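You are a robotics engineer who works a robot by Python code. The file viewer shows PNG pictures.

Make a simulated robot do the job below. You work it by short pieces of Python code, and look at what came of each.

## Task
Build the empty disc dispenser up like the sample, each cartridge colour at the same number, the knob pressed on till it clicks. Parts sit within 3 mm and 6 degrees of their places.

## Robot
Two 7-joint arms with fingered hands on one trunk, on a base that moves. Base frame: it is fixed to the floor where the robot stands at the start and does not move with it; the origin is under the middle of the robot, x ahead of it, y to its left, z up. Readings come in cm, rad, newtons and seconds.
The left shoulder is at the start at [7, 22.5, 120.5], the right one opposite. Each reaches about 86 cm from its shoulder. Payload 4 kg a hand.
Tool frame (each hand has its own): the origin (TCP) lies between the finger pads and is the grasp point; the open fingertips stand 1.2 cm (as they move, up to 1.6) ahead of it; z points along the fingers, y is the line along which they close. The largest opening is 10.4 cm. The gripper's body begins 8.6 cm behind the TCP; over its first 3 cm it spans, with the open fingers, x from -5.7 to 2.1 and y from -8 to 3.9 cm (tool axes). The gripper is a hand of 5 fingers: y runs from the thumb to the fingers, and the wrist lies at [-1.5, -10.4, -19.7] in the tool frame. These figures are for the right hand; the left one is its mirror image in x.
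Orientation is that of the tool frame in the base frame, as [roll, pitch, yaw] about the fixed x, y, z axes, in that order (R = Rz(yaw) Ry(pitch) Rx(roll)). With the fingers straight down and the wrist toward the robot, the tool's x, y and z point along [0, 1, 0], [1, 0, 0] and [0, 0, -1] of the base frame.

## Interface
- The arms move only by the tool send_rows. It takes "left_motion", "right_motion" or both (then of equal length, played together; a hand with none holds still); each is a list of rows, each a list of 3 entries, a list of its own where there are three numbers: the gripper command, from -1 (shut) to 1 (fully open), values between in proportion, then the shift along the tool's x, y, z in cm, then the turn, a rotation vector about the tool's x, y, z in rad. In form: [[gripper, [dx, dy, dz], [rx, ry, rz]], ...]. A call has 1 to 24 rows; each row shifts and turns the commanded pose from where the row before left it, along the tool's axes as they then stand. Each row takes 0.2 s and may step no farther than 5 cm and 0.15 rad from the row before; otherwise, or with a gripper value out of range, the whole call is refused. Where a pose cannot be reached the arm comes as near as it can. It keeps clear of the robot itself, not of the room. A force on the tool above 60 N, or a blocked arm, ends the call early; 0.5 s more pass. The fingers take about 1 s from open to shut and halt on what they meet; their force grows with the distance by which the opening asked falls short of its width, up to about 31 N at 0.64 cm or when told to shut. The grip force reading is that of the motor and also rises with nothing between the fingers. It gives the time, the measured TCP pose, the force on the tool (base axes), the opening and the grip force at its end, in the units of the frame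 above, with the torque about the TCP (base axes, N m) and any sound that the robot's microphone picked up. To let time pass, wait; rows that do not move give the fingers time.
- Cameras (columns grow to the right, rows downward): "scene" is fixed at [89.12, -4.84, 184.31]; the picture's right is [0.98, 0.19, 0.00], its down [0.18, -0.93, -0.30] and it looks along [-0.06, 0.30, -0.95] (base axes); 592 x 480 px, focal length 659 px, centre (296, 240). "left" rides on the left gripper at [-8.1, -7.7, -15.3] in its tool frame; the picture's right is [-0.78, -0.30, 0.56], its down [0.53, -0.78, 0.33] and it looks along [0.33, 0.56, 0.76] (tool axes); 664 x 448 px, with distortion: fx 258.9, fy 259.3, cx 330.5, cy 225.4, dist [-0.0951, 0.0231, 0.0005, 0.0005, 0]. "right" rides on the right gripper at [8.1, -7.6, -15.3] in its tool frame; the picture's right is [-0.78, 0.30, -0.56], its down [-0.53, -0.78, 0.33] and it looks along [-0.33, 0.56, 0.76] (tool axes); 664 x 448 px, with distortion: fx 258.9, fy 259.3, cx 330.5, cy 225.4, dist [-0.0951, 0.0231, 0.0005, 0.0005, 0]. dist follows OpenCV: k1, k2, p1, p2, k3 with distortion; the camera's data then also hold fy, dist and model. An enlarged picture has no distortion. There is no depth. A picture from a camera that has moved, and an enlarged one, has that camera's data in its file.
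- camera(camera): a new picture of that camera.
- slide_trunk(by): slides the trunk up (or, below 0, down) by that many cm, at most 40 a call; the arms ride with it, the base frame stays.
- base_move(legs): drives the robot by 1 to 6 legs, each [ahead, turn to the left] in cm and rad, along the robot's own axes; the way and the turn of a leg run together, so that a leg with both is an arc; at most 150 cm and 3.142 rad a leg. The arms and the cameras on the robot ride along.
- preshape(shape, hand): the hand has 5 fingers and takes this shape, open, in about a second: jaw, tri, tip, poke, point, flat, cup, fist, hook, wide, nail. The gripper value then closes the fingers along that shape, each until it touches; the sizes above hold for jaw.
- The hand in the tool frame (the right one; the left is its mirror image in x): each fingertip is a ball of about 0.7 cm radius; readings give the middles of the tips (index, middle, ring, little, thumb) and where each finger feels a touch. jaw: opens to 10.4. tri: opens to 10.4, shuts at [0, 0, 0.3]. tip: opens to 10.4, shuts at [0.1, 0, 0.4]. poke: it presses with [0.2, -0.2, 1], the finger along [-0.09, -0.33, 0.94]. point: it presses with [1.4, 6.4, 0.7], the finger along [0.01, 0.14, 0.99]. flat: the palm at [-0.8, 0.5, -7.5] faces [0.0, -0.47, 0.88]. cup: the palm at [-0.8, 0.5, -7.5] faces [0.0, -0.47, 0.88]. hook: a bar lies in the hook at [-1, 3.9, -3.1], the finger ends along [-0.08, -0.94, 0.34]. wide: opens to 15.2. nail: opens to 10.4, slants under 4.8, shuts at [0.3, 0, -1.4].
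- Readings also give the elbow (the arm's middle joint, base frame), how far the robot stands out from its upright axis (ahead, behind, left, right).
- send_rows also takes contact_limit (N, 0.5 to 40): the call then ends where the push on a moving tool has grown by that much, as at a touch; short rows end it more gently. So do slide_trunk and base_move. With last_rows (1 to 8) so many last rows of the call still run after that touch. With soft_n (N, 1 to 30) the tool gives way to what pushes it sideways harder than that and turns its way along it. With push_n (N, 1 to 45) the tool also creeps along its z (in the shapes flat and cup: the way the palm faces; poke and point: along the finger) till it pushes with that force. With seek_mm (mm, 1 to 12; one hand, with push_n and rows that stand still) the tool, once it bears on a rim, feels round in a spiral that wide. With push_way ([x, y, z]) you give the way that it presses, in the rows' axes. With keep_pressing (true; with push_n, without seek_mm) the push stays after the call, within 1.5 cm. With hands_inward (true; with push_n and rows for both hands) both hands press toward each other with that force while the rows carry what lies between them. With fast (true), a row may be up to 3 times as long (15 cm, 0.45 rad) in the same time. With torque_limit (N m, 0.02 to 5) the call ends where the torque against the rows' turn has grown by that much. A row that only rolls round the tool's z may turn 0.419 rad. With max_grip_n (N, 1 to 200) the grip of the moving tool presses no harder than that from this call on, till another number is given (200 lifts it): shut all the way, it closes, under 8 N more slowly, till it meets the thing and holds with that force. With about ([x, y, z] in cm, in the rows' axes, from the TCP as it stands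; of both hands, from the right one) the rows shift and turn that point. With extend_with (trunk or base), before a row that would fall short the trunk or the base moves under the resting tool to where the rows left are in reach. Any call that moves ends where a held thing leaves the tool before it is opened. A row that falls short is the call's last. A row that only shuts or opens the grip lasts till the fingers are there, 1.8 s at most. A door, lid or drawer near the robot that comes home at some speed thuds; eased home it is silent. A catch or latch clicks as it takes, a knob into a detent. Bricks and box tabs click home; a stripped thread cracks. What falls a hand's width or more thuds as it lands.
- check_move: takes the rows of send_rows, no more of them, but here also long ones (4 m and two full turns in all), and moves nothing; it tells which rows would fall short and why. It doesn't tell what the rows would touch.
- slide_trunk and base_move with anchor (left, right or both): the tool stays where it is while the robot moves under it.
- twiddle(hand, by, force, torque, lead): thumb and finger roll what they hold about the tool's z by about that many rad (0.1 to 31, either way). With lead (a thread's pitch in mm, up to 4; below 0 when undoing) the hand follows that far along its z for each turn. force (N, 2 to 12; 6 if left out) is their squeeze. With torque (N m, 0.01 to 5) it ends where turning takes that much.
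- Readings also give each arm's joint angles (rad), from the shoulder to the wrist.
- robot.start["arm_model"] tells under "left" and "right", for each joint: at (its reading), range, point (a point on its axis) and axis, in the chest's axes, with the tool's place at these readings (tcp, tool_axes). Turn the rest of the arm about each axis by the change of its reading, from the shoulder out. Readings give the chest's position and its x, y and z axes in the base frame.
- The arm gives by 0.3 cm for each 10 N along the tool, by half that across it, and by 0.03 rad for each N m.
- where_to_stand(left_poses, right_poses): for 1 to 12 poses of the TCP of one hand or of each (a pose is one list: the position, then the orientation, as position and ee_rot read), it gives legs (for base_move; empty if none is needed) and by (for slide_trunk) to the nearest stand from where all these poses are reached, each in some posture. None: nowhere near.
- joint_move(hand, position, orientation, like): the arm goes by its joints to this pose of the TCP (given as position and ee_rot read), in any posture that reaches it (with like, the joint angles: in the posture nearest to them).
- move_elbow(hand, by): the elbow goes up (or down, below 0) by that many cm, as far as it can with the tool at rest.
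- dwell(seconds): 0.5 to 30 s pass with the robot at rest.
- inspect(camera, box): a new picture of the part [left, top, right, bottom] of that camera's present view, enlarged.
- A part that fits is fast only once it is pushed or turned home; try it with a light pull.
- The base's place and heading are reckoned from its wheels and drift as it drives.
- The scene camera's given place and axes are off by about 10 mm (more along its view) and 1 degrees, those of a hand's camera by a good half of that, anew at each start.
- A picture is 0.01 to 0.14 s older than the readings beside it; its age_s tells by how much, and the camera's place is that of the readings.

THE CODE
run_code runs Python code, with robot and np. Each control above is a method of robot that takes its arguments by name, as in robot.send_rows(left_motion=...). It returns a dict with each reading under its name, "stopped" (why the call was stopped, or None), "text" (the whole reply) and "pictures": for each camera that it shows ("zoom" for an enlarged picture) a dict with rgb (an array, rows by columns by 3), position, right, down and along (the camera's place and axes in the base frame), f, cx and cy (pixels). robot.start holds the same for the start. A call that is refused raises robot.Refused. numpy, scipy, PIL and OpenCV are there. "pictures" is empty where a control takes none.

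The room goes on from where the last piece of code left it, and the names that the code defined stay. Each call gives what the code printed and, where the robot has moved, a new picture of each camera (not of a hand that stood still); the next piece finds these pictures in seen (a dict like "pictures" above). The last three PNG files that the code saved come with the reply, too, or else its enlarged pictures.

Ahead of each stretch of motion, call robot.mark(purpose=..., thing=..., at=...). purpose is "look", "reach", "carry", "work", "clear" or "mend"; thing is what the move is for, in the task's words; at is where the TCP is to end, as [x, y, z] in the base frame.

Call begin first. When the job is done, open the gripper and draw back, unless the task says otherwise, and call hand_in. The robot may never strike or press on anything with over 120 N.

Request:
begin()

```text
The code runs in /workdir/runs/start0.
time_s: 0.0
left_position: [64.75, 22.38, 112.09]
left_ee_rot: [-3.138, 0.002, 1.572]
left_wrist_force: [-0.7, -0.1, 0.1]
left_wrist_torque: [0.0, -0.03, -0.03]
left_opening: 10.36
left_finger_force: 0.1
left_shape: jaw
left_fingertips: [[-0.58, 5.78, 0.35], [1.16, 5.79, 0.42], [2.78, 6.0, 0.02], [4.31, 5.7, -1.91], [-0.08, -5.97, 0.22]]
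left_joint angles: [1.314, 0.62, -0.799, 1.548, 0.873, -1.662, 0.611]
left_elbow: [33.95, 40.55, 114.81]
right_position: [44.07, -2.04, 115.55]
right_ee_rot: [3.141, 0.001, 1.57]
right_wrist_force: [0.0, 0.3, -0.4]
right_wrist_torque: [0.01, -0.02, -0.01]
right_opening: 10.36
right_finger_force: 0.0
right_shape: jaw
right_fingertips: [[0.6, 5.85, 0.29], [-1.15, 5.91, 0.44], [-2.71, 5.84, -0.08], [-4.2, 5.76, -1.9], [0.03, -5.94, 0.16]]
right_joint angles: [2.606, 0.297, -2.108, 2.084, 1.723, -1.038, 1.642]
right_elbow: [24.56, -30.52, 147.46]
trunk travel left (down, up): [-70.0, 24.0]
robot x, y, heading: [-0.1, 0.26, 0.002]
stands out: [72.3, 27.0, 48.6, 37.5]
chest position: [0.02, -0.05, 120.51]
chest axes: [[1.0, 0.0, -0.0002], [0.0, 1.0, -0.0001], [0.0002, 0.0001, 1.0]]
at 0 s; pictures: scene, right, left
```

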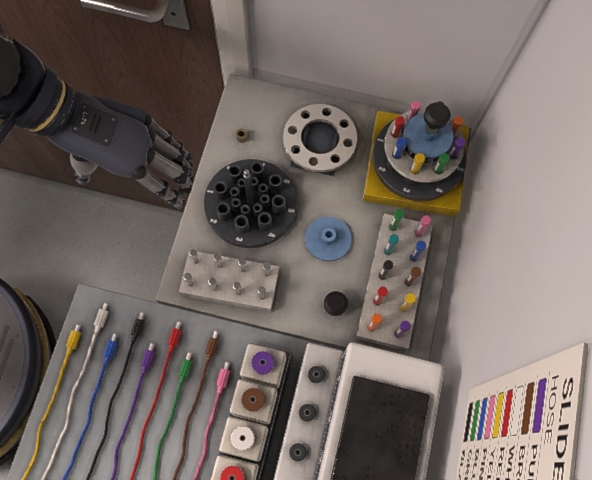

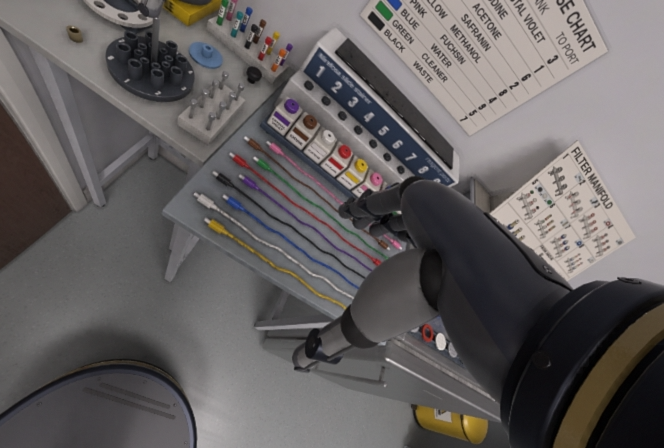

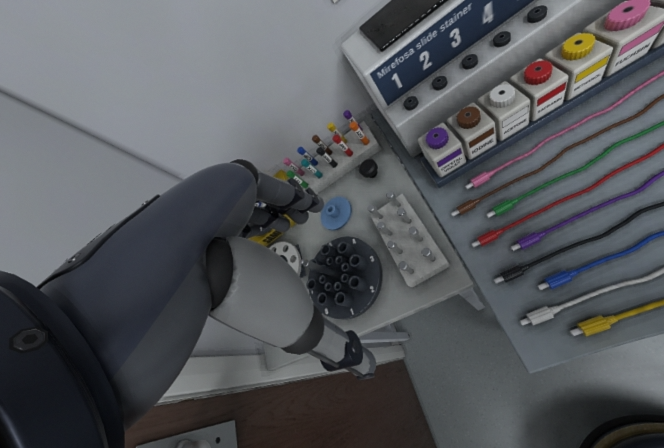

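```python
from PIL import Image
import json
print(robot.start.keys())
for k,v in robot.start['pictures'].items():
    print(k,{a:(b if a!='rgb' else b.shape) for a,b in v.items()})
def zoom(cam,box,name):
    r=robot.inspect(camera=cam,box=box)
    p=r['pictures']['zoom']
    Image.fromarray(p['rgb']).save(name+'.png')
    print(name,{a:(b if a!='rgb' else b.shape) for a,b in p.items()})
    return p
z1=zoom('scene',[350,85,490,225],'z1')
z2=zoom('scene',[190,85,370,255],'z2')
z3=zoom('scene',[160,195,450,360],'z3')
```

```text
dict_keys(['stopped', 'text', 'time_s', 'left_position', 'left_ee_rot', 'left_wrist_force', 'left_wrist_torque', 'left_opening', 'left_finger_force', 'left_shape', 'left_fingertips', 'left_joint angles', 'left_elbow', 'right_position', 'right_ee_rot', 'right_wrist_force', 'right_wrist_torque', 'right_opening', 'right_finger_force', 'right_shape', 'right_fingertips', 'right_joint angles', 'right_elbow', 'trunk travel left (down, up)', 'robot x, y, heading', 'stands out', 'chest position', 'chest axes', 'pictures', 'arm_model'])
scene {'position': array([ 89.12,  -4.84, 184.31]), 'right': array([0.9817, 0.1903, 0.    ]), 'down': array([ 0.1813, -0.9349, -0.305 ]), 'along': array([-0.058 ,  0.2994, -0.9524]), 'f': 659.4, 'cx': 296.0, 'cy': 240.0, 'age_s': 0.117, 'rgb': (480, 592, 3)}
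right {'position': array([ 36.39,   5.9 , 130.85]), 'right': array([ 0.296 , -0.7756,  0.5576]), 'down': array([-0.7762, -0.5355, -0.3328]), 'along': array([ 0.5567, -0.3342, -0.7606]), 'f': 258.9, 'cx': 330.5, 'cy': 225.4, 'fy': 259.3, 'dist': array([-0.0951,  0.0231,  0.0005,  0.0005,  0.    ]), 'model': 'radial', 'age_s': 0.048, 'rgb': (448, 664, 3)}
left {'position': array([ 56.92,  14.29, 127.35]), 'right': array([-0.298 , -0.7772, -0.5543]), 'down': array([-0.7774,  0.5346, -0.3316]), 'along': array([ 0.5541,  0.3321, -0.7633]), 'f': 258.9, 'cx': 330.5, 'cy': 225.4, 'fy': 259.3, 'dist': array([-0.0951,  0.0231,  0.0005,  0.0005,  0.    ]), 'model': 'radial', 'age_s': 0.055, 'rgb': (448, 664, 3)}
z1 {'position': array([ 89.12,  -4.84, 184.31]), 'right': array([0.9817, 0.1903, 0.    ]), 'down': array([ 0.1813, -0.9349, -0.305 ]), 'along': array([-0.058 ,  0.2994, -0.9524]), 'f': 2260.8, 'cx': -129.1, 'cy': 531.4, 'age_s': 0.117, 'rgb': (480, 592, 3)}
z2 {'position': array([ 89.12,  -4.84, 184.31]), 'right': array([0.9817, 0.1903, 0.    ]), 'down': array([ 0.1813, -0.9349, -0.305 ]), 'along': array([-0.058 ,  0.2994, -0.9524]), 'f': 1861.8, 'cx': 341.2, 'cy': 437.6, 'age_s': 0.117, 'rgb': (480, 592, 3)}
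z3 {'position': array([ 89.12,  -4.84, 184.31]), 'right': array([0.9817, 0.1903, 0.    ]), 'down': array([ 0.1813, -0.9349, -0.305 ]), 'along': array([-0.058 ,  0.2994, -0.9524]), 'f': 1346.1, 'cx': 277.6, 'cy': 163.4, 'age_s': 0.117, 'rgb': (480, 592, 3)}
at 0 s; pictures: z1.png, z2.png, z3.png
```

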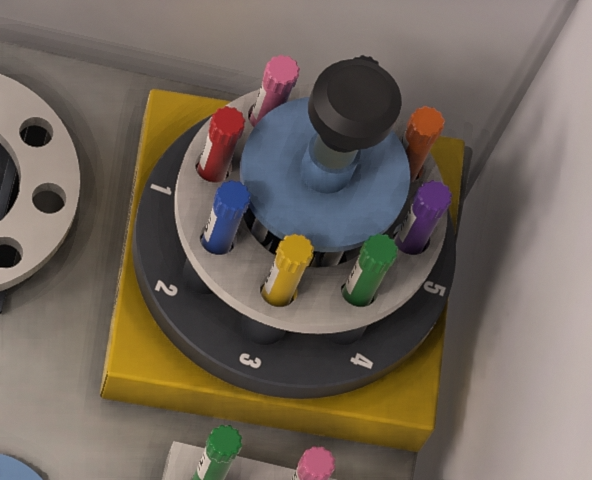

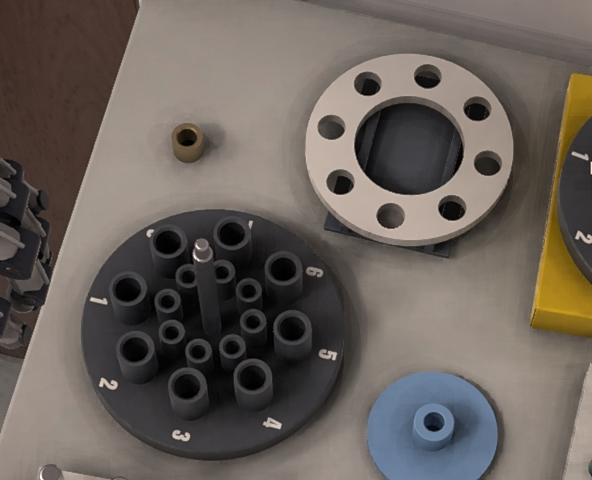

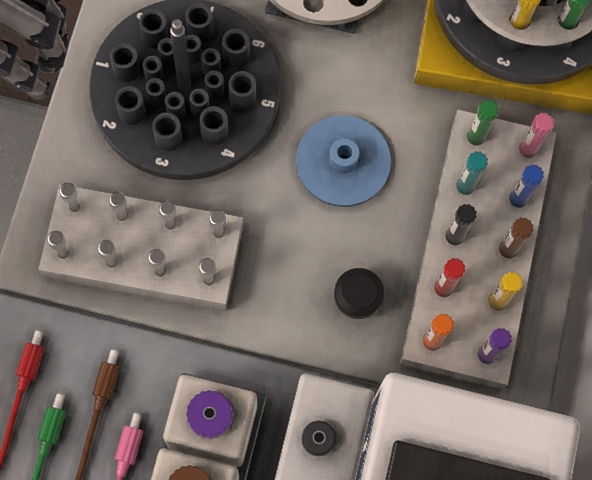

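```python
z1=zoom('scene',[375,95,475,180],'z1')
z2=zoom('right',[60,0,300,150],'z2')
z3=zoom('left',[240,100,460,330],'z3')
```

```text
z1 {'position': array([ 89.12,  -4.84, 184.31]), 'right': array([0.9817, 0.1903, 0.    ]), 'down': array([ 0.1813, -0.9349, -0.305 ]), 'along': array([-0.058 ,  0.2994, -0.9524]), 'f': 3723.6, 'cx': -432.5, 'cy': 818.8, 'age_s': 0.117, 'rgb': (480, 592, 3)}
z2 {'position': array([ 36.39,   5.9 , 130.85]), 'right': array([ 0.296 , -0.7756,  0.5576]), 'down': array([-0.7762, -0.5355, -0.3328]), 'along': array([ 0.5567, -0.3342, -0.7606]), 'f': 637.3, 'cx': 739.7, 'cy': 620.9, 'age_s': 0.048, 'rgb': (447, 664, 3)}
z3 {'position': array([ 56.92,  14.29, 127.35]), 'right': array([-0.298 , -0.7772, -0.5543]), 'down': array([-0.7774,  0.5346, -0.3316]), 'along': array([ 0.5541,  0.3321, -0.7633]), 'f': 483.4, 'cx': 293.0, 'cy': 244.5, 'age_s': 0.055, 'rgb': (447, 664, 3)}
at 0 s; pictures: z1.png, z2.png, z3.png
```

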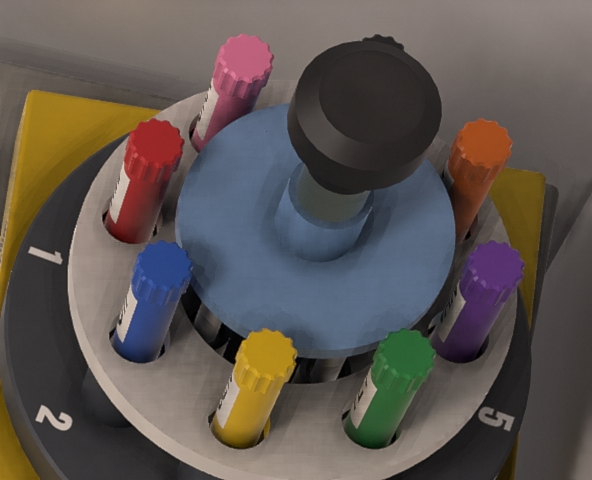

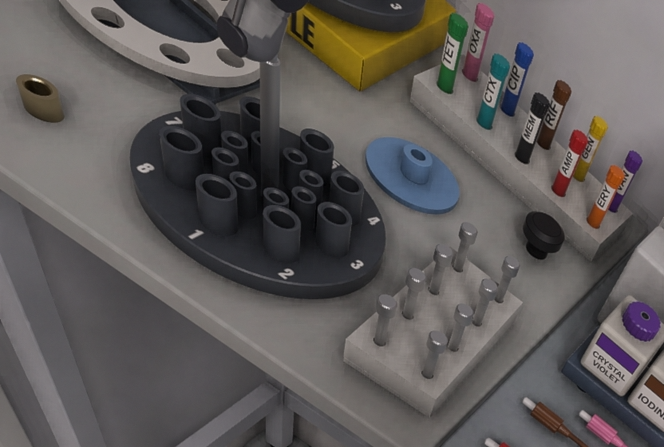

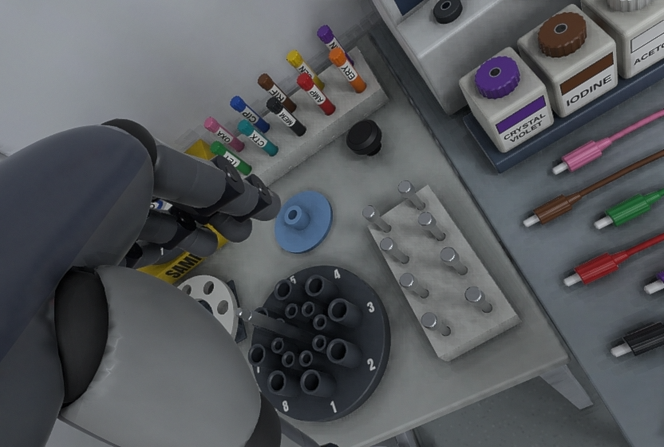

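```python
z1=zoom('scene',[400,95,470,155],'z1')
z2=zoom('scene',[365,130,465,215],'z2')
z3=zoom('right',[40,0,220,110],'z3')
```

```text
z1 {'position': array([ 89.12,  -4.84, 184.31]), 'right': array([0.9817, 0.1903, 0.    ]), 'down': array([ 0.1813, -0.9349, -0.305 ]), 'along': array([-0.058 ,  0.2994, -0.9524]), 'f': 5275.2, 'cx': -816.0, 'cy': 1160.0, 'age_s': 0.117, 'rgb': (480, 592, 3)}
z2 {'position': array([ 89.12,  -4.84, 184.31]), 'right': array([0.9817, 0.1903, 0.    ]), 'down': array([ 0.1813, -0.9349, -0.305 ]), 'along': array([-0.058 ,  0.2994, -0.9524]), 'f': 3723.6, 'cx': -376.0, 'cy': 621.2, 'age_s': 0.117, 'rgb': (480, 592, 3)}
z3 {'position': array([ 36.39,   5.9 , 130.85]), 'right': array([ 0.296 , -0.7756,  0.5576]), 'down': array([-0.7762, -0.5355, -0.3328]), 'along': array([ 0.5567, -0.3342, -0.7606]), 'f': 825.1, 'cx': 1029.3, 'cy': 803.7, 'age_s': 0.048, 'rgb': (447, 664, 3)}
at 0 s; pictures: z1.png, z2.png, z3.png
```

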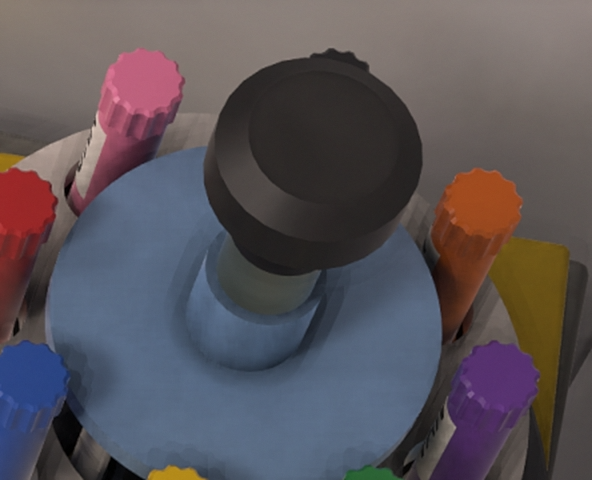

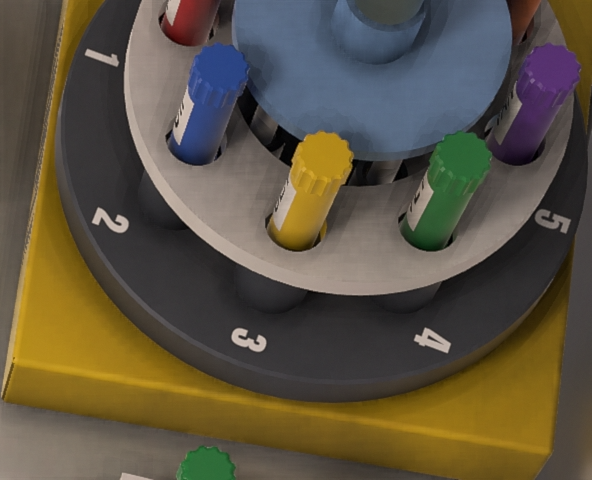

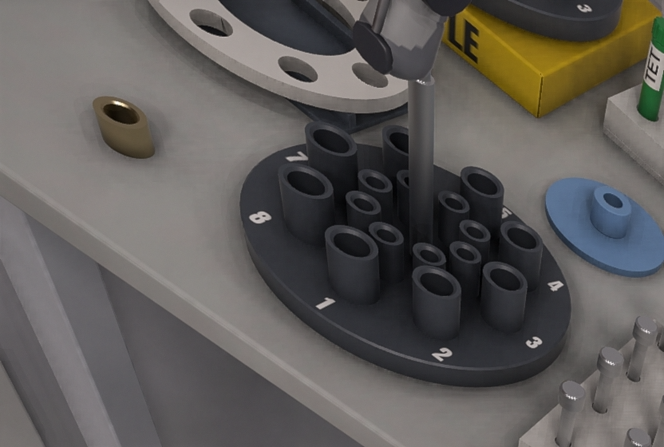

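```python
import cv2
from scipy.spatial.transform import Rotation as Rot
from scipy.optimize import least_squares
np.set_printoptions(precision=3,suppress=True,linewidth=150)
def ray(p,u,v):
    fy=p.get('fy',p['f'])
    x=(u-p['cx'])/p['f']; y=(v-p['cy'])/fy
    if 'dist' in p:
        K=np.array([[p['f'],0,p['cx']],[0,fy,p['cy']],[0,0,1]])
        x,y=cv2.undistortPoints(np.array([[[u,v]]],float),K,np.array(p['dist']))[0,0]
    d=x*np.array(p['right'])+y*np.array(p['down'])+np.array(p['along'])
    return np.array(p['position'],float),d/np.linalg.norm(d)
def proj(p,X):
    X=np.atleast_2d(X)-p['position']
    z=X@p['along']; x=X@p['right']/z; y=X@p['down']/z
    if 'dist' in p:
        k1,k2,p1,p2,k3=p['dist']; r2=x*x+y*y
        s=1+k1*r2+k2*r2*r2
        x,y=x*s+2*p1*x*y+p2*(r2+2*x*x), y*s+p1*(r2+2*y*y)+2*p2*x*y
    return np.stack([p['cx']+p['f']*x,p['cy']+p.get('fy',p['f'])*y],1)
def onz(p,u,v,z):
    o,d=ray(p,u,v); return o+d*(z-o[2])/d[2]
def tri(*obs):
    A=np.zeros((3,3));b=np.zeros(3);rs=[]
    for p,u,v in obs:
        o,d=ray(p,u,v);M=np.eye(3)-np.outer(d,d);A+=M;b+=M@o;rs.append((o,M))
    X=np.linalg.solve(A,b)
    return X,[round(float(np.linalg.norm(M@(X-o))),2) for o,M in rs]
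def zoom(cam,box,name,save=True):
    r=robot.inspect(camera=cam,box=box)
    p=r['pictures']['zoom']
    if save: Image.fromarray(p['rgb']).save(name+'.png')
    Z[name]=p
    return p
Z={}
zoom('scene',[198,152,304,250],'s_base')
zoom('right',[100,15,200,105],'r_base')
zoom('left',[300,232,390,324],'l_base')
print(json.dumps(robot.start['arm_model'],default=lambda o:o.tolist()))
```

```text
{"left": {"at": [1.31493, 0.61977, -0.79988, 1.54758, 0.87301, -1.66243, 0.61034], "range": [[-1.15192, 2.96706], [-0.40143, 2.56563], [-2.56563, 2.56563], [0.03491, 2.51327], [-2.86234, 2.86234], [-2.00713, 2.00713], [-3.00197, 3.00197]], "point": [[6.98, 15.49, 0.01], [6.98, 22.49, 0.01], [14.77, 28.24, -2.03], [34.13, 40.49, -5.65], [41.6, 36.02, -0.49], [54.19, 24.0, 11.39], [57.5, 24.0, 7.0]], "axis": [[0.0, -1.0, -0.0001], [0.253, -0.0001, 0.9675], [-0.7876, -0.5808, 0.2059], [0.2101, -0.5672, -0.7963], [-0.5974, 0.5702, -0.5638], [-0.458, -0.8198, -0.3438], [-0.6008, 0.0005, 0.7994]], "slides": [false, false, false, false, false, false, false], "tcp": [64.61, 22.49, -8.34], "tool_axes": [[-0.0002, 1.0, -0.0007], [1.0, 0.0002, -0.0013], [-0.0012, -0.0007, -1.0]]}, "right": {"at": [2.60543, 0.29723, -2.10818, 2.08322, 1.72264, -1.03865, 1.6427], "range": [[-1.15192, 2.96706], [-0.40143, 2.56563], [-2.56563, 2.56563], [0.03491, 2.51327], [-2.86234, 2.86234], [-2.00713, 2.00713], [-3.00197, 3.00197]], "point": [[6.98, -15.51, 0.01], [6.98, -22.51, 0.01], [11.81, -25.41, 8.14], [24.23, -30.54, 27.04], [28.18, -21.71, 24.05], [33.58, -3.6, 14.72], [36.89, -3.6, 10.33]], "axis": [[0.0, -1.0, -0.0001], [0.8598, 0.0, -0.5107], [0.4883, -0.293, 0.8221], [-0.662, 0.4894, 0.5676], [0.2562, 0.8595, -0.4423], [0.7964, 0.0717, 0.6006], [0.6021, 0.0001, -0.7984]], "slides": [false, false, false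, false, false, false, false], "tcp": [44.03, -2.09, -5.0], "tool_axes": [[0.0002, 1.0, 0.0002], [1.0, -0.0002, 0.0004], [0.0004, 0.0002, -1.0]]}}
at 0 s; pictures: s_base.png, r_base.png, l_base.png
```

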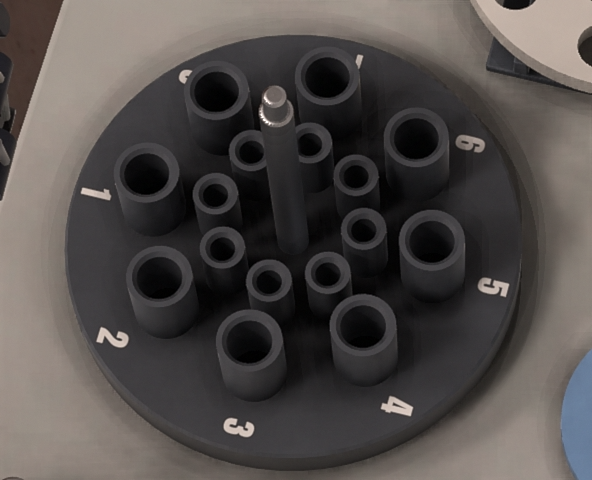

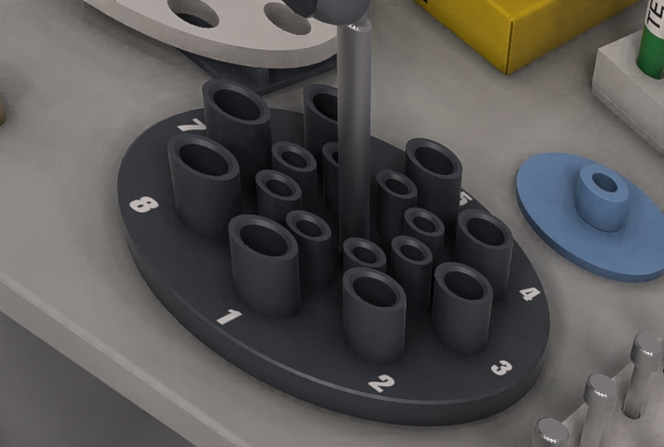

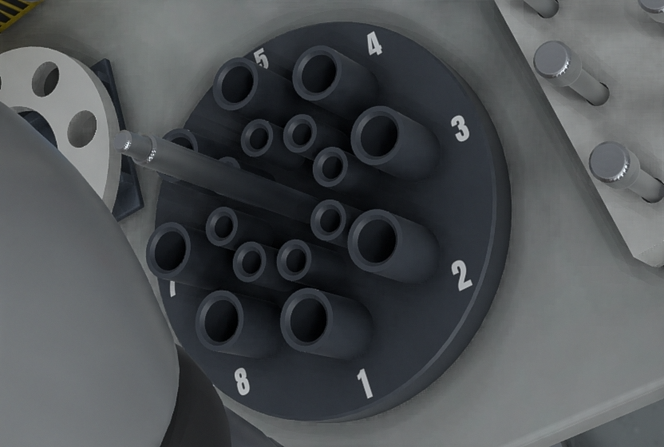

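```python
S,Rr,L=Z['s_base'],Z['r_base'],Z['l_base']
so={1:(146,171),2:(159,274),3:(250,337),4:(363,322),5:(432,238),6:(416,135),7:(328,73),8:(217,88)}
ro={1:(263,236),2:(374,288),3:(462,281),4:(484,228),5:(433,157),7:(236,101),8:(202,156)}
lo={1:(307,320),2:(375,241),3:(378,136),4:(317,73),5:(236,83),7:(169,249),8:(219,319)}
si={1:(215,192),2:(222,245),3:(269,279),4:(328,271),5:(364,228),6:(356,173),7:(311,142),8:(251,149)}
ri={1:(308,225),2:(364,252),3:(411,249),4:(424,221),5:(396,184),7:(293,156),8:(278,184)}
li={1:(293,259),2:(328,218),3:(330,165),4:(300,132),5:(257,137),7:(221,226),8:(249,260)}
for a,b,c in ((so,ro,lo),(si,ri,li)):
  for k in b:
    print(k,tri((S,*a[k]),(Rr,*b[k]),(L,*c[k])),tri((Rr,*b[k]),(L,*c[k])),tri((S,*a[k]),(L,*c[k])))
print('shaft',tri((S,274,96),(L,122,142)))
zoom('scene',[176,240,286,320],'s_pins')
zoom('right',[170,65,250,150],'r_pins')
zoom('left',[362,185,456,292],'l_pins')
```

```text
1 (array([70.144, 32.055, 91.161]), [1.41, 0.52, 0.9]) (array([70.318, 33.005, 90.895]), [0.18, 0.18]) (array([70.222, 31.717, 91.323]), [1.15, 1.15])
2 (array([71.377, 28.841, 91.04 ]), [1.4, 0.55, 0.86]) (array([71.596, 29.75 , 90.771]), [0.14, 0.14]) (array([71.448, 28.557, 91.041]), [1.13, 1.13])
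3 (array([74.606, 27.438, 90.91 ]), [1.43, 0.63, 0.82]) (array([74.884, 28.348, 90.634]), [0.07, 0.07]) (array([74.682, 27.142, 90.835]), [1.12, 1.12])
4 (array([77.91 , 28.635, 90.897]), [1.48, 0.64, 0.87]) (array([78.508, 29.757, 90.277]), [0.08, 0.08]) (array([77.981, 28.283, 90.973]), [1.17, 1.17])
5 (array([79.384, 31.764, 90.942]), [1.51, 0.64, 0.91]) (array([80.125, 33.06 , 90.174]), [0.11, 0.11]) (array([79.449, 31.368, 91.123]), [1.2, 1.2])
7 (array([74.959, 36.449, 91.093]), [1.44, 0.54, 0.93]) (array([75.414, 37.701, 90.508]), [0.2, 0.2]) (array([75.029, 36.002, 91.445]), [1.17, 1.17])
8 (array([71.654, 35.247, 91.134]), [1.42, 0.53, 0.93]) (array([72.025, 36.449, 90.571]), [0.2, 0.2]) (array([71.738, 34.782, 91.552]), [1.16, 1.16])
1 (array([72.364, 31.997, 90.703]), [1.44, 0.54, 0.93]) (array([72.774, 33.142, 90.133]), [0.18, 0.18]) (array([72.438, 31.611, 90.975]), [1.18, 1.18])
2 (array([73.013, 30.305, 90.644]), [1.42, 0.56, 0.88]) (array([73.483, 31.425, 90.025]), [0.13, 0.13]) (array([73.086, 29.937, 90.859]), [1.14, 1.14])
3 (array([74.695, 29.55 , 90.601]), [1.47, 0.61, 0.88]) (array([75.208, 30.68 , 89.984]), [0.11, 0.11]) (array([74.768, 29.184, 90.751]), [1.17, 1.17])
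4 (array([76.424, 30.179, 90.58 ]), [1.48, 0.61, 0.9]) (array([77.004, 31.353, 89.921]), [0.11, 0.11]) (array([76.493, 29.812, 90.733]), [1.18, 1.18])
5 (array([77.187, 31.834, 90.556]), [1.51, 0.61, 0.94]) (array([77.854, 33.122, 89.796]), [0.14, 0.14]) (array([77.253, 31.435, 90.781]), [1.22, 1.22])
7 (array([74.887, 34.311, 90.626]), [1.5, 0.56, 0.97]) (array([75.362, 35.562, 90.021]), [0.2, 0.2]) (array([74.957, 33.891, 90.925]), [1.23, 1.23])
8 (array([73.13 , 33.62 , 90.745]), [1.45, 0.55, 0.94]) (array([73.59 , 34.846, 90.111]), [0.18, 0.18]) (array([73.206, 33.19 , 91.085]), [1.18, 1.18])
shaft (array([74.864, 31.569, 99.342]), [1.1, 1.1])
at 0 s; pictures: s_pins.png, r_pins.png, l_pins.png
```

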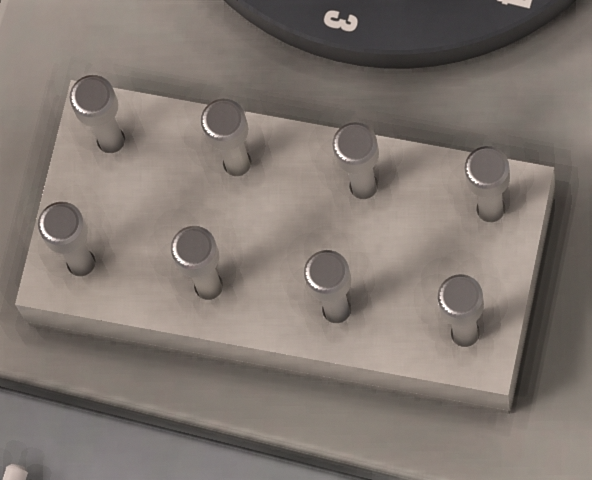

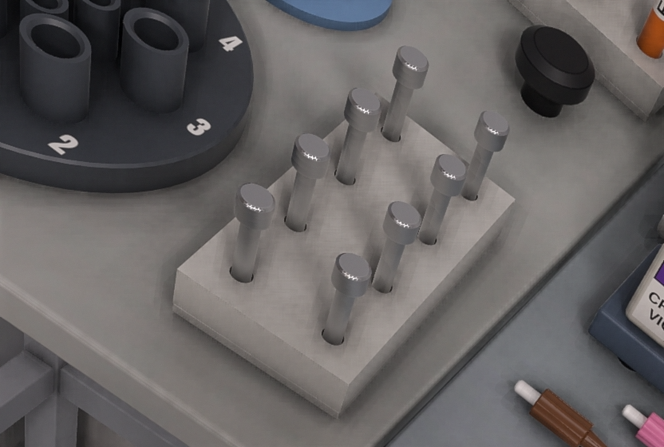

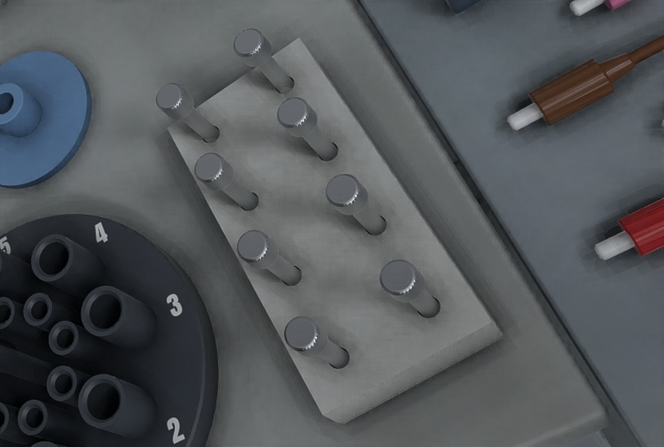

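```python
zoom('scene',[345,205,445,350],'s_cart')
zoom('right',[200,0,300,90],'r_cart')
zoom('left',[272,105,385,195],'l_cart')
```

```text
at 0 s; pictures: s_cart.png, r_cart.png, l_cart.png
```

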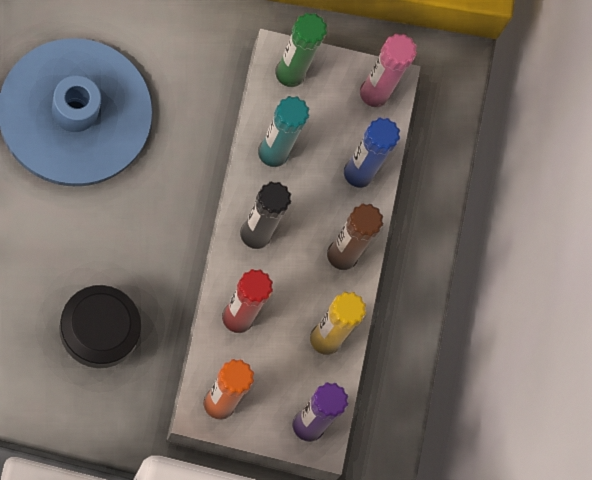

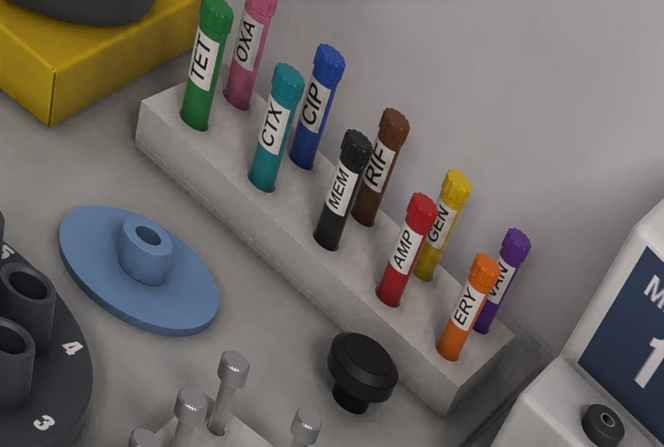

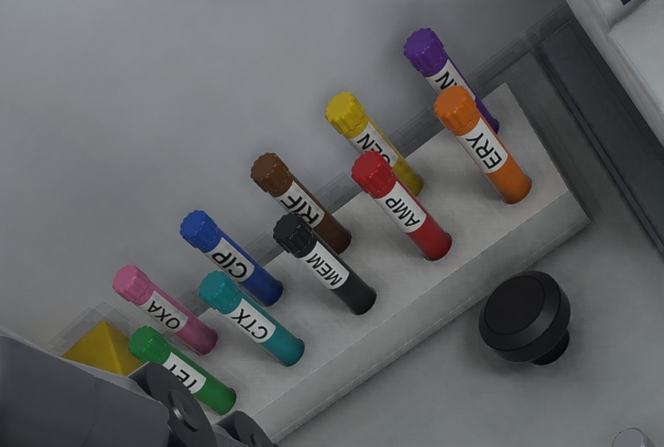

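```python
zoom('scene',[228,95,362,180],'s_ring')
zoom('scene',[290,210,370,322],'s_blue')
zoom('right',[55,0,165,60],'r_ring')
```

```text
at 0 s; pictures: s_ring.png, s_blue.png, r_ring.png
```

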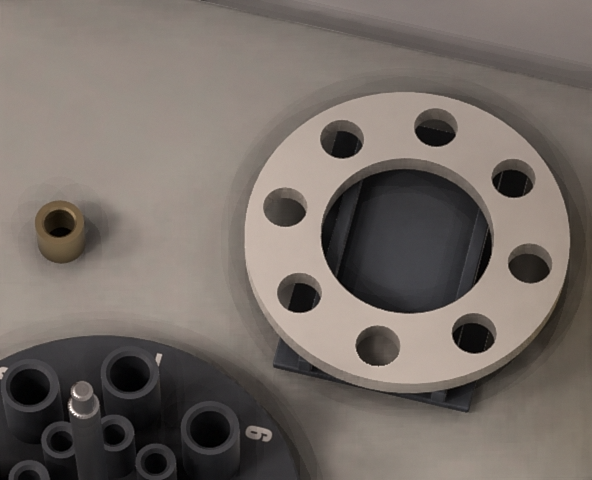

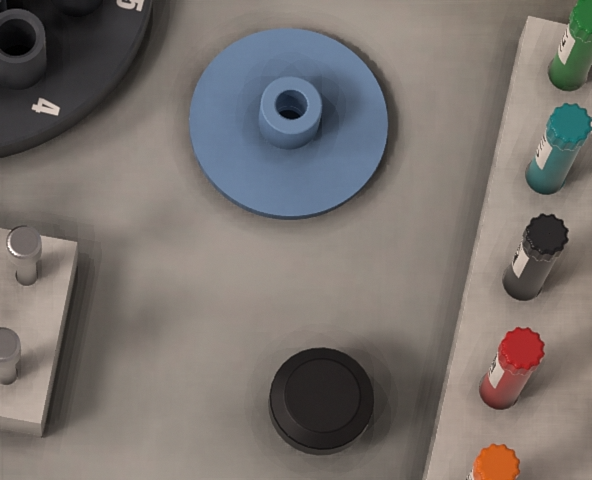

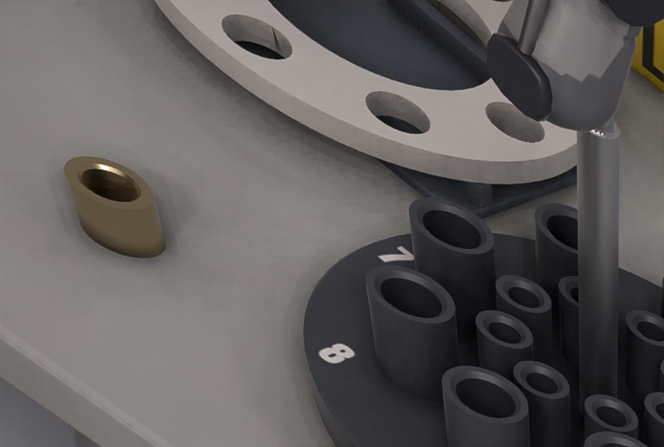

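```python
OBS=[]  # (picname, pointname, u, v)
def add(pic,d,pre=''):
    for k,(u,v) in d.items(): OBS.append((pic,pre+str(k),u,v))
add('s_base',so,'o');add('r_base',ro,'o');add('l_base',lo,'o')
add('s_base',si,'i');add('r_base',ri,'i');add('l_base',li,'i')
add('s_base',{'shaft':(274,96)});add('l_base',{'shaft':(121,142)})
add('s_base',{'n1':(96,194),'n2':(113,338),'n3':(239,428),'n4':(397,407),'n5':(493,287)})
add('r_base',{'n1':(229,317),'n2':(382,384),'n3':(501,368),'n4':(529,294)})
add('l_base',{'n1':(365,384),'n2':(461,275),'n3':(460,128),'n4':(374,43)})
add('s_pins',dict(A1=(93,95),A2=(224,119),A3=(356,143),A4=(487,167),B1=(61,222),B2=(194,246),B3=(327,270),B4=(461,295)))
add('r_pins',dict(A1=(254,198),A2=(310,148),A3=(363,101),A4=(411,59),B1=(351,266),B2=(403,215),B3=(449,167),B4=(493,123)))
add('l_pins',dict(A1=(301,333),A2=(252,246),A3=(209,167),A4=(171,98),B1=(398,277),B2=(343,190),B3=(293,112),B4=(249,43)))
add('s_pins',dict(pb1=(16,305),pb2=(510,396),pb3=(555,167)))
add('r_pins',dict(pb1=(346,385),pb2=(515,199),pb0=(177,269)))
add('l_pins',dict(pb1=(499,328),pb2=(301,39),pb0=(324,416),pb3=(167,126)))
add('s_cart',dict(green=(310,28),pink=(400,49),teal=(292,112),blue=(382,133),black=(274,196),brown=(366,219),red=(255,285),yellow=(348,307),orange=(236,375),purple=(330,398)))
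add('r_cart',dict(teal=(289,73),blue=(331,52),black=(357,139),brown=(396,117),red=(424,202),yellow=(458,178),orange=(487,262),purple=(517,237)))
add('l_cart',dict(purple=(420,41),orange=(452,100),yellow=(341,105),red=(369,165),brown=(266,165),black=(290,226),blue=(195,222),teal=(214,283),pink=(127,277),green=(144,338)))
add('s_cart',dict(cb0=(260,29),cb1=(168,434)));add('r_cart',dict(cb0=(141,100),cb1=(458,388)))
add('s_blue',dict(knob=(322,394),hub=(291,101)));add('r_cart',dict(knob=(364,355),hub=(148,235)));add('l_cart',dict(knob=(517,308)))
add('r_base',dict(hub=(603,182)))
add('s_ring',dict(bush=(60,220),h1=(285,207),h2=(299,293),h3=(378,345)));add('r_ring',dict(bush=(108,182),h1=(256,37),h2=(398,112),h3=(515,122)))
def corr(p,c):
    # c: 3 shift (cam axes), 3 rotvec (cam axes)
    Rc=np.stack([p['right'],p['down'],p['along']],1)
    U,_,Vt=np.linalg.svd(Rc);Rc=U@Vt
    q=dict(p);q['position']=p['position']+Rc@c[:3]
    R2=Rc@Rot.from_rotvec(c[3:]).as_matrix()
    q['right'],q['down'],q['along']=R2.T
    return q
names=sorted({o[1] for o in OBS})
X0=np.array([tri(*[(Z[a],u,v) for a,n,u,v in OBS if n==k])[0] for k in names])
groups=[[n for n in names if n[0]==c and n[1:].isdigit()] for c in 'oinh']+[[n for n in names if n[0] in 'AB'],['green','pink','teal','blue','black','brown','red','yellow','orange','purple'],['pb0','pb1','pb2','pb3']]
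def res(x):
    C=dict(zip('srl',x[:18].reshape(3,6)));X=dict(zip(names,x[18:].reshape(-1,3)))
    P={a:corr(Z[a],C[a[0]]) for a in {o[0] for o in OBS}}
    r=[(proj(P[a],X[n])[0]-[u,v])/1.0 for a,n,u,v in OBS]
    r+=[C['s']/[1,1,1.5,.017,.017,.017],C['r']/[.4,.4,.4,.008,.008,.008],C['l']/[.4,.4,.4,.008,.008,.008]]
    for g in groups:
        z=np.array([X[n][2] for n in g]);r.append((z-z.mean())/0.03)
    return np.concatenate(r)
sol=least_squares(res,np.r_[np.zeros(18),X0.ravel()],loss='soft_l1')
C=dict(zip('srl',sol.x[:18].reshape(3,6)));X=dict(zip(names,sol.x[18:].reshape(-1,3)))
print(C)
for n in names: print(n,X[n])
rr=res(sol.x)[:2*len(OBS)].reshape(-1,2);print(rr.std(),[(OBS[i][:2],rr[i]) for i in range(len(OBS)) if np.abs(rr[i]).max()>2])
```

```text
{'s': array([-0.171, -0.469,  0.83 ,  0.016,  0.007, -0.016]), 'r': array([ 0.359, -0.048, -0.564, -0.005,  0.004,  0.   ]), 'l': array([ 0.205,  0.044,  0.745,  0.006,  0.002, -0.007])}
A1 [69.554 21.048 92.872]
A2 [73.136 21.135 92.864]
A3 [76.743 21.205 92.872]
A4 [80.296 21.275 92.866]
B1 [69.628 17.463 92.884]
B2 [73.217 17.531 92.877]
B3 [76.802 17.628 92.877]
B4 [80.396 17.698 92.87 ]
black [97.179 24.61  94.714]
blue [101.312  28.39   94.739]
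brown [101.184  24.432  94.723]
bush [71.031 43.705 88.101]
cb0 [95.805 34.358 88.962]
cb1 [94.926 14.821 88.968]
green [97.512 32.503 94.72 ]
h1 [79.003 45.752 88.556]
h2 [80.228 42.444 88.566]
h3 [83.422 40.981 88.556]
hub [88.098 29.36  88.84 ]
i1 [72.714 32.577 90.57 ]
i2 [73.349 30.856 90.57 ]
i3 [75.02  30.092 90.57 ]
i4 [76.739 30.72  90.568]
i5 [77.497 32.375 90.557]
i6 [76.859 34.124 90.566]
i7 [75.219 34.885 90.55 ]
i8 [73.485 34.231 90.576]
knob [91.113 19.067 89.44 ]
n1 [68.587 32.712 88.162]
n2 [70.302 28.04  88.15 ]
n3 [74.869 25.962 88.153]
n4 [79.551 27.643 88.158]
n5 [81.651 32.197 88.156]
o1 [70.506 32.664 90.954]
o2 [71.722 29.392 90.952]
o3 [74.921 27.965 90.945]
o4 [78.202 29.156 90.947]
o5 [79.683 32.314 90.949]
o6 [78.459 35.615 90.949]
o7 [75.305 37.07  90.947]
o8 [72.009 35.875 90.946]
orange [96.877 16.656 94.718]
pb0 [68.    22.456 88.885]
pb1 [68.086 15.886 88.864]
pb2 [81.948 16.186 88.873]
pb3 [81.797 22.782 88.892]
pink [101.502  32.383  94.718]
purple [100.85   16.508  94.721]
red [97.02  20.611 94.715]
shaft [75.104 32.551 98.933]
teal [97.354 28.551 94.725]
yellow [101.006  20.475  94.724]
0.6423833240287096 [(('l_base', 'o3'), array([-2.176, -0.468])), (('s_pins', 'pb1'), array([-2.599, -0.792])), (('l_pins', 'pb1'), array([-3.533, -3.918])), (('l_pins', 'pb2'), array([ 0.199, -2.252])), (('s_blue', 'hub'), array([-0.043,  2.68 ]))]
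at 0 s; pictures: none, as the robot has not moved
```

```python
def cp(n): return corr(Z[n],C[n[0]])
zoom('scene',[365,95,475,205],'s_samp')
P=cp('s_base')
# radii
def rad(pn,uv,c):
    return np.linalg.norm(onz(cp(pn),*uv,c[2])-c)
print('outer sock OD',rad('s_base',(217,337),X['o3']),rad('s_base',(284,337),X['o3']))
print('inner sock OD',rad('s_base',(246,279),X['i3']),rad('s_base',(292,279),X['i3']))
print('pin head',rad('s_pins',(305,270),X['B3']),rad('s_pins',(350,270),X['B3']))
print('table', tri((cp('r_pins'),339,418),(cp('l_pins'),502,336)))
zoom('scene',[230,195,270,235],'s_a')
zoom('scene',[385,205,435,255],'s_b')
```

```text
outer sock OD 0.9934328065798292 1.053306330764401
inner sock OD 0.7178392026953317 0.7018013684350006
pin head 0.5845754790628034 0.6005740933434216
table (array([68.341, 15.943, 86.434]), [0.08, 0.08])
at 0 s; pictures: s_samp.png, s_a.png, s_b.png
```

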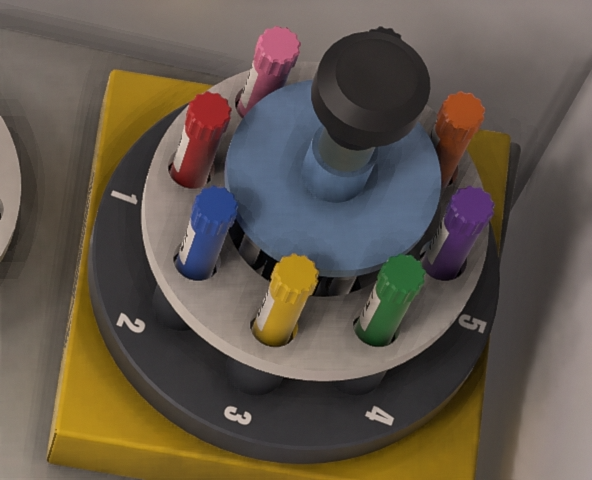

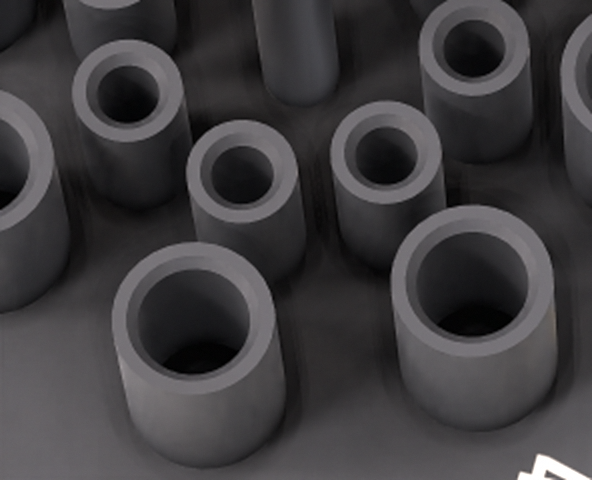

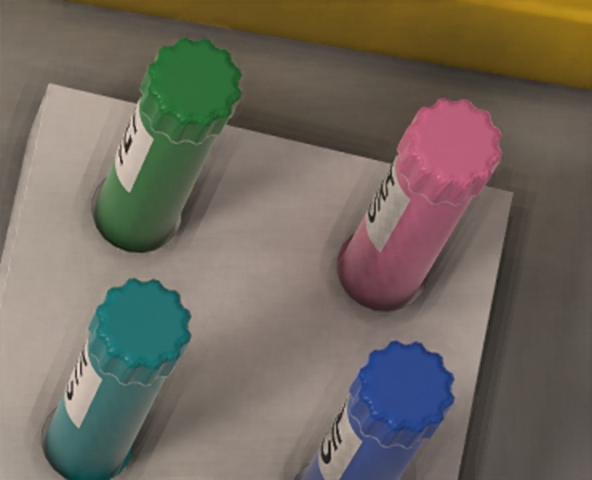

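```python
P=cp('s_samp')
cen=np.mean([X['o%d'%k] for k in range(1,9)],0);print('centre',cen)
ang=np.array([np.arctan2(*(X['o%d'%k]-cen)[[1,0]]) for k in range(1,9)]);print(np.degrees(ang))
print([np.linalg.norm((X['n%d'%k]-cen)[:2]) for k in range(1,6)])
nums={1:(124,198),2:(131,323),3:(238,414),4:(380,415),5:(472,324)}
tops={1:(208,109),2:(215,204),3:(294,271),4:(402,272),5:(471,204),6:(461,108),8:(279,44)}
holes={1:(191,168),2:(197,260),3:(275,327),4:(376,327),5:(444,261)}
def circ(c,r,a,z): return np.array([c[0]+r*np.cos(a),c[1]+r*np.sin(a),z])
def f(x):
    c=x[:2];a0=x[2];r=[]
    for k,uv in nums.items(): r.append(proj(P,circ(c,6.53,a0+(k-1)*np.pi/4,x[3]))[0]-uv)
    for k,uv in tops.items(): r.append(proj(P,circ(c,4.58,a0+(k-1)*np.pi/4,x[4]))[0]-uv)
    for k,uv in holes.items(): r.append(proj(P,circ(c,4.58,a0+(k-1)*np.pi/4,x[5]))[0]-uv)
    r.append(proj(P,[*c,x[6]])[0]-(373,76))
    r.append(proj(P,[*c,x[7]])[0]-(333,175))
    return np.concatenate(r)
s=least_squares(f,[100,45,3.14,90,98,94,100,96]);print(s.x,s.x[4:]-s.x[3],np.round(s.fun,1))
Pr=cp('s_ring')
hs=[(285,207),(299,293),(378,345),(474,333),(530,263),(513,178),(436,127),(342,139)]
H=np.array([onz(Pr,*h,88.56) for h in hs]);print(H.mean(0),np.linalg.norm(H-H.mean(0),axis=1),np.degrees(np.arctan2(*(H-H.mean(0))[:,[1,0]].T)))
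for uv in [(245,245),(570,235),(321,235),(494,235)]: print(np.linalg.norm(onz(Pr,*uv,88.56)-H.mean(0)))
print('hole',np.linalg.norm(onz(Pr,356,345,88.56)-onz(Pr,400,345,88.56)))
print('bush',np.linalg.norm(onz(Pr,35,220,88.1)-onz(Pr,85,220,88.1)),np.linalg.norm(onz(Pr,45,221,88.1)-onz(Pr,75,221,88.1)))
Pb=cp('s_blue')
print('plate',np.linalg.norm(onz(Pb,190,122,87)-onz(Pb,387,122,87)),'hub',np.linalg.norm(onz(Pb,261,102,88.8)-onz(Pb,322,102,88.8)),np.linalg.norm(onz(Pb,277,103,88.8)-onz(Pb,306,103,88.8)))
print('knob',np.linalg.norm(onz(Pb,269,400,89)-onz(Pb,375,400,89)))
zoom('scene',[228,122,256,148],'s_bush')
zoom('right',[60,20,90,48],'r_bush')
zoom('right',[238,58,272,90],'r_knob')
```

```text
centre [75.101 32.506 90.949]
[ 178.031 -137.331  -92.271  -47.211   -2.403   42.792   87.443  132.55 ]
[np.float64(6.51713558749182), np.float64(6.555524184355476), np.float64(6.5480313209892245), np.float64(6.592533037146066), np.float64(6.557749151453054)]
[ 99.535  44.472   2.962  90.969  98.631  94.479 103.892  97.349] [ 7.663  3.51  12.924  6.381] [-0.2 -1.7 -0.2  0.4 -1.3  1.4 -0.8 -0.1 -1.1 -1.5  1.6  0.7  0.9  0.4  2.1  1.5  1.1  0.2  1.  -0.2  1.8  1.2 -0.2 -0.1 -0.8  0.6 -1.   0.2 -2.1
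 -1.  -0.3 -1.2 -1.9 -1.4  1.4  0.6 -0.7 -0.3]
[83.6   45.539 88.56 ] [4.585 4.594 4.552 4.579 4.586 4.564 4.582 4.574] [ 177.785 -137.247  -92.229  -47.213   -2.285   42.722   87.628  132.731]
5.917383097583046
5.937401718795109
3.1373233665581295
3.1654416527465834
hole 1.5812624919716367
bush 1.8280216758049583 1.09667870305062
plate 7.1278254178012785 hub 2.1712533779804652 1.0321112534858923
knob 3.635913999179231
at 0 s; pictures: s_bush.png, r_bush.png, r_knob.png
```

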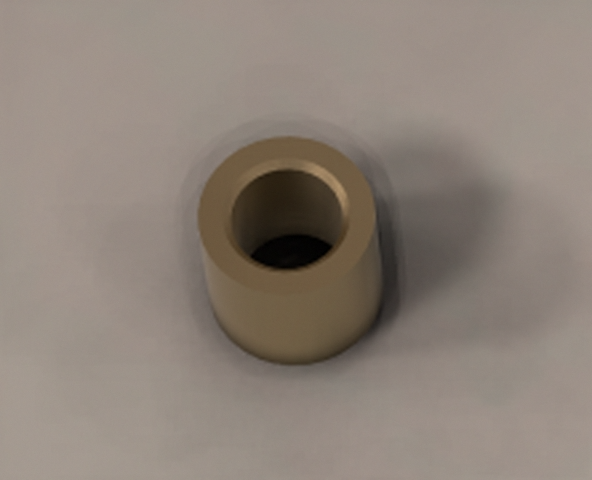

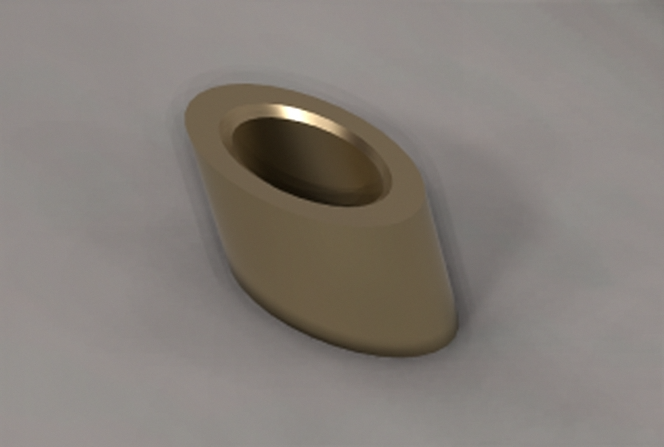

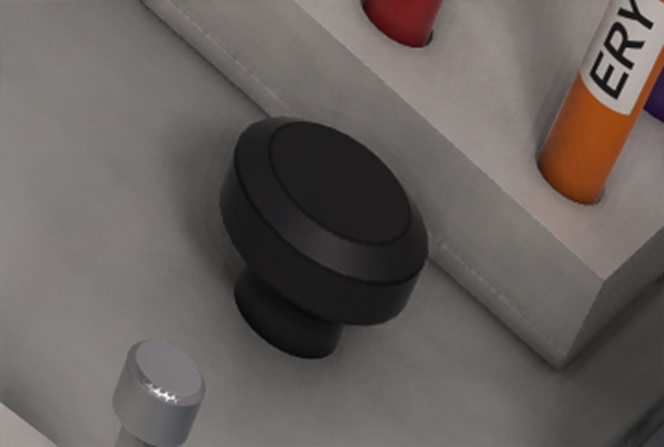

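```python
for k,n in (('scene','s_0'),('right','r_0'),('left','l_0')): Z[n]=robot.start['pictures'][k]
zoom('scene',[220,320,460,480],'s_st')
zoom('right',[240,10,470,200],'r_st')
zoom('left',[320,0,560,190],'l_st')
```

```text
at 0 s; pictures: s_st.png, r_st.png, l_st.png
```

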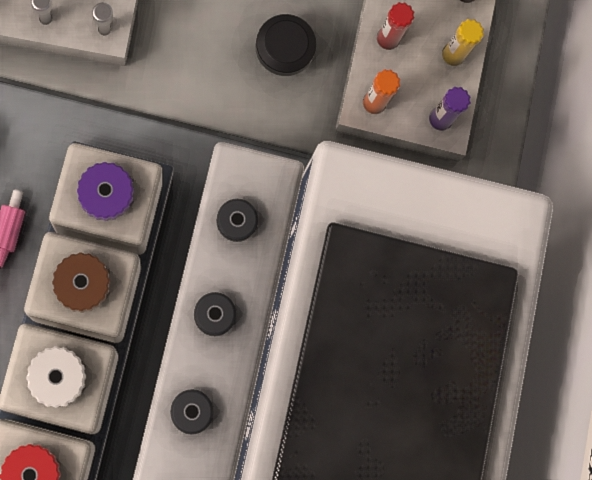

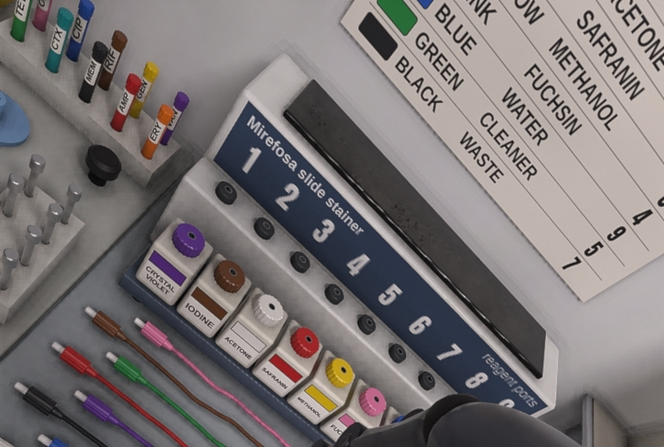

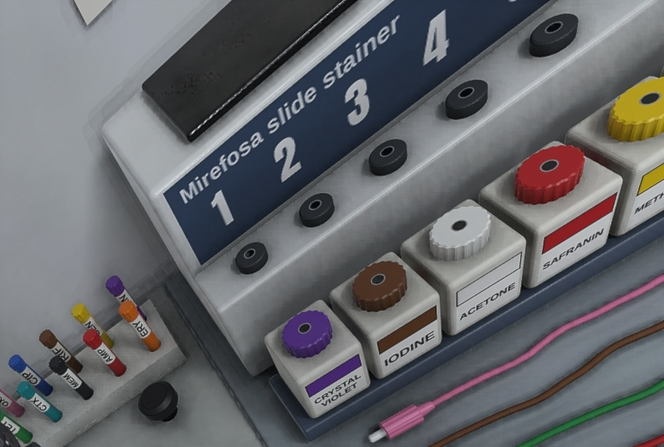

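```python
s,r,l=cp('s_st'),cp('r_st'),cp('l_st')
print('lid front',tri((s,331,225),(r,286,114),(l,190,137)))
print('lid back',tri((s,517,270),(r,314,80),(l,142,88)))
print('box back',tri((s,551,200),(r,281,55),(l,103,128)))
print('box front',tri((s,322,143),(r,245,90),(l,152,190)))
print('purple cap',tri((s,105,189),(r,188,237),(l,305,329)))
print('port',tri((s,237,219),(r,224,190),(l,250,254)))
s,r,l=cp('s_0'),cp('r_0'),cp('l_0')
print('chart corner',tri((s,585,343),(r,*np.array(proj(r,tri((cp('r_st'),340,27),(cp('l_st'),84,26))[0])[0]))), tri((cp('r_st'),340,27),(cp('l_st'),84,26)))
for n,uv in dict(tFL=(231,74),tNL=(157,301),tFar=(432,360)).items(): print(n,onz(s,*uv,86.43))
print('st table corner',tri((s,79,285),(l,530,372)),tri((r,163,215),(l,530,372)))
print('leg foot',onz(r,168,280,0),onz(r,100,206,0),onz(r,255,326,0))
print('base rim',onz(s,52,360,5),onz(s,52,360,20),onz(s,40,360,30), onz(r,150,362,10),onz(r,195,420,10))
print('door bottom',onz(s,0,177,0),onz(s,180,210,0))
print('handle',onz(s,160,15,100),onz(s,100,15,100),onz(s,160,15,90))
zoom('right',[0,100,330,448],'r_fl')
zoom('left',[100,250,664,448],'l_fl')
zoom('scene',[0,0,240,230],'s_fl')
```

```text
lid front (array([ 94.553,   6.832, 104.1  ]), [0.1, 0.17, 0.08])
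lid back (array([103.648,   6.581, 104.254]), [0.07, 0.23, 0.17])
box back (array([104.982,  10.42 , 103.269]), [0.04, 0.11, 0.11])
box front (array([ 93.428,  10.734, 103.644]), [0.11, 0.09, 0.13])
purple cap (array([82.897,  7.603, 94.983]), [0.02, 0.09, 0.1])
port (array([90.177,  7.341, 96.609]), [0.07, 0.15, 0.12])
chart corner (array([119.913,  11.678, 105.534]), [4.48, 4.48]) (array([111.803,   7.246, 106.815]), [0.13, 0.13])
tFL [66.396 55.064 86.43 ]
tNL [64.758 14.377 86.43 ]
tFar [106.606  14.129  86.43 ]
st table corner (array([52.718, 14.359, 86.72 ]), [0.09, 0.09]) (array([52.525, 14.412, 84.413]), [0.03, 0.03])
leg foot [57.227 11.297  0.   ] [71.075 51.84   0.   ] [ 55.847 -34.026   0.   ]
base rim [21.478  8.49   5.   ] [27.131  7.425 20.   ] [28.203  6.15  30.   ] [26.987  0.278 10.   ] [ 14.542 -24.428  10.   ]
door bottom [-13.248  58.122   0.   ] [42.584 59.072 -0.   ]
handle [ 56.655  54.526 100.   ] [ 47.841  52.61  100.   ] [52.811 61.544 90.   ]
at 0 s; pictures: r_fl.png, l_fl.png, s_fl.png
```

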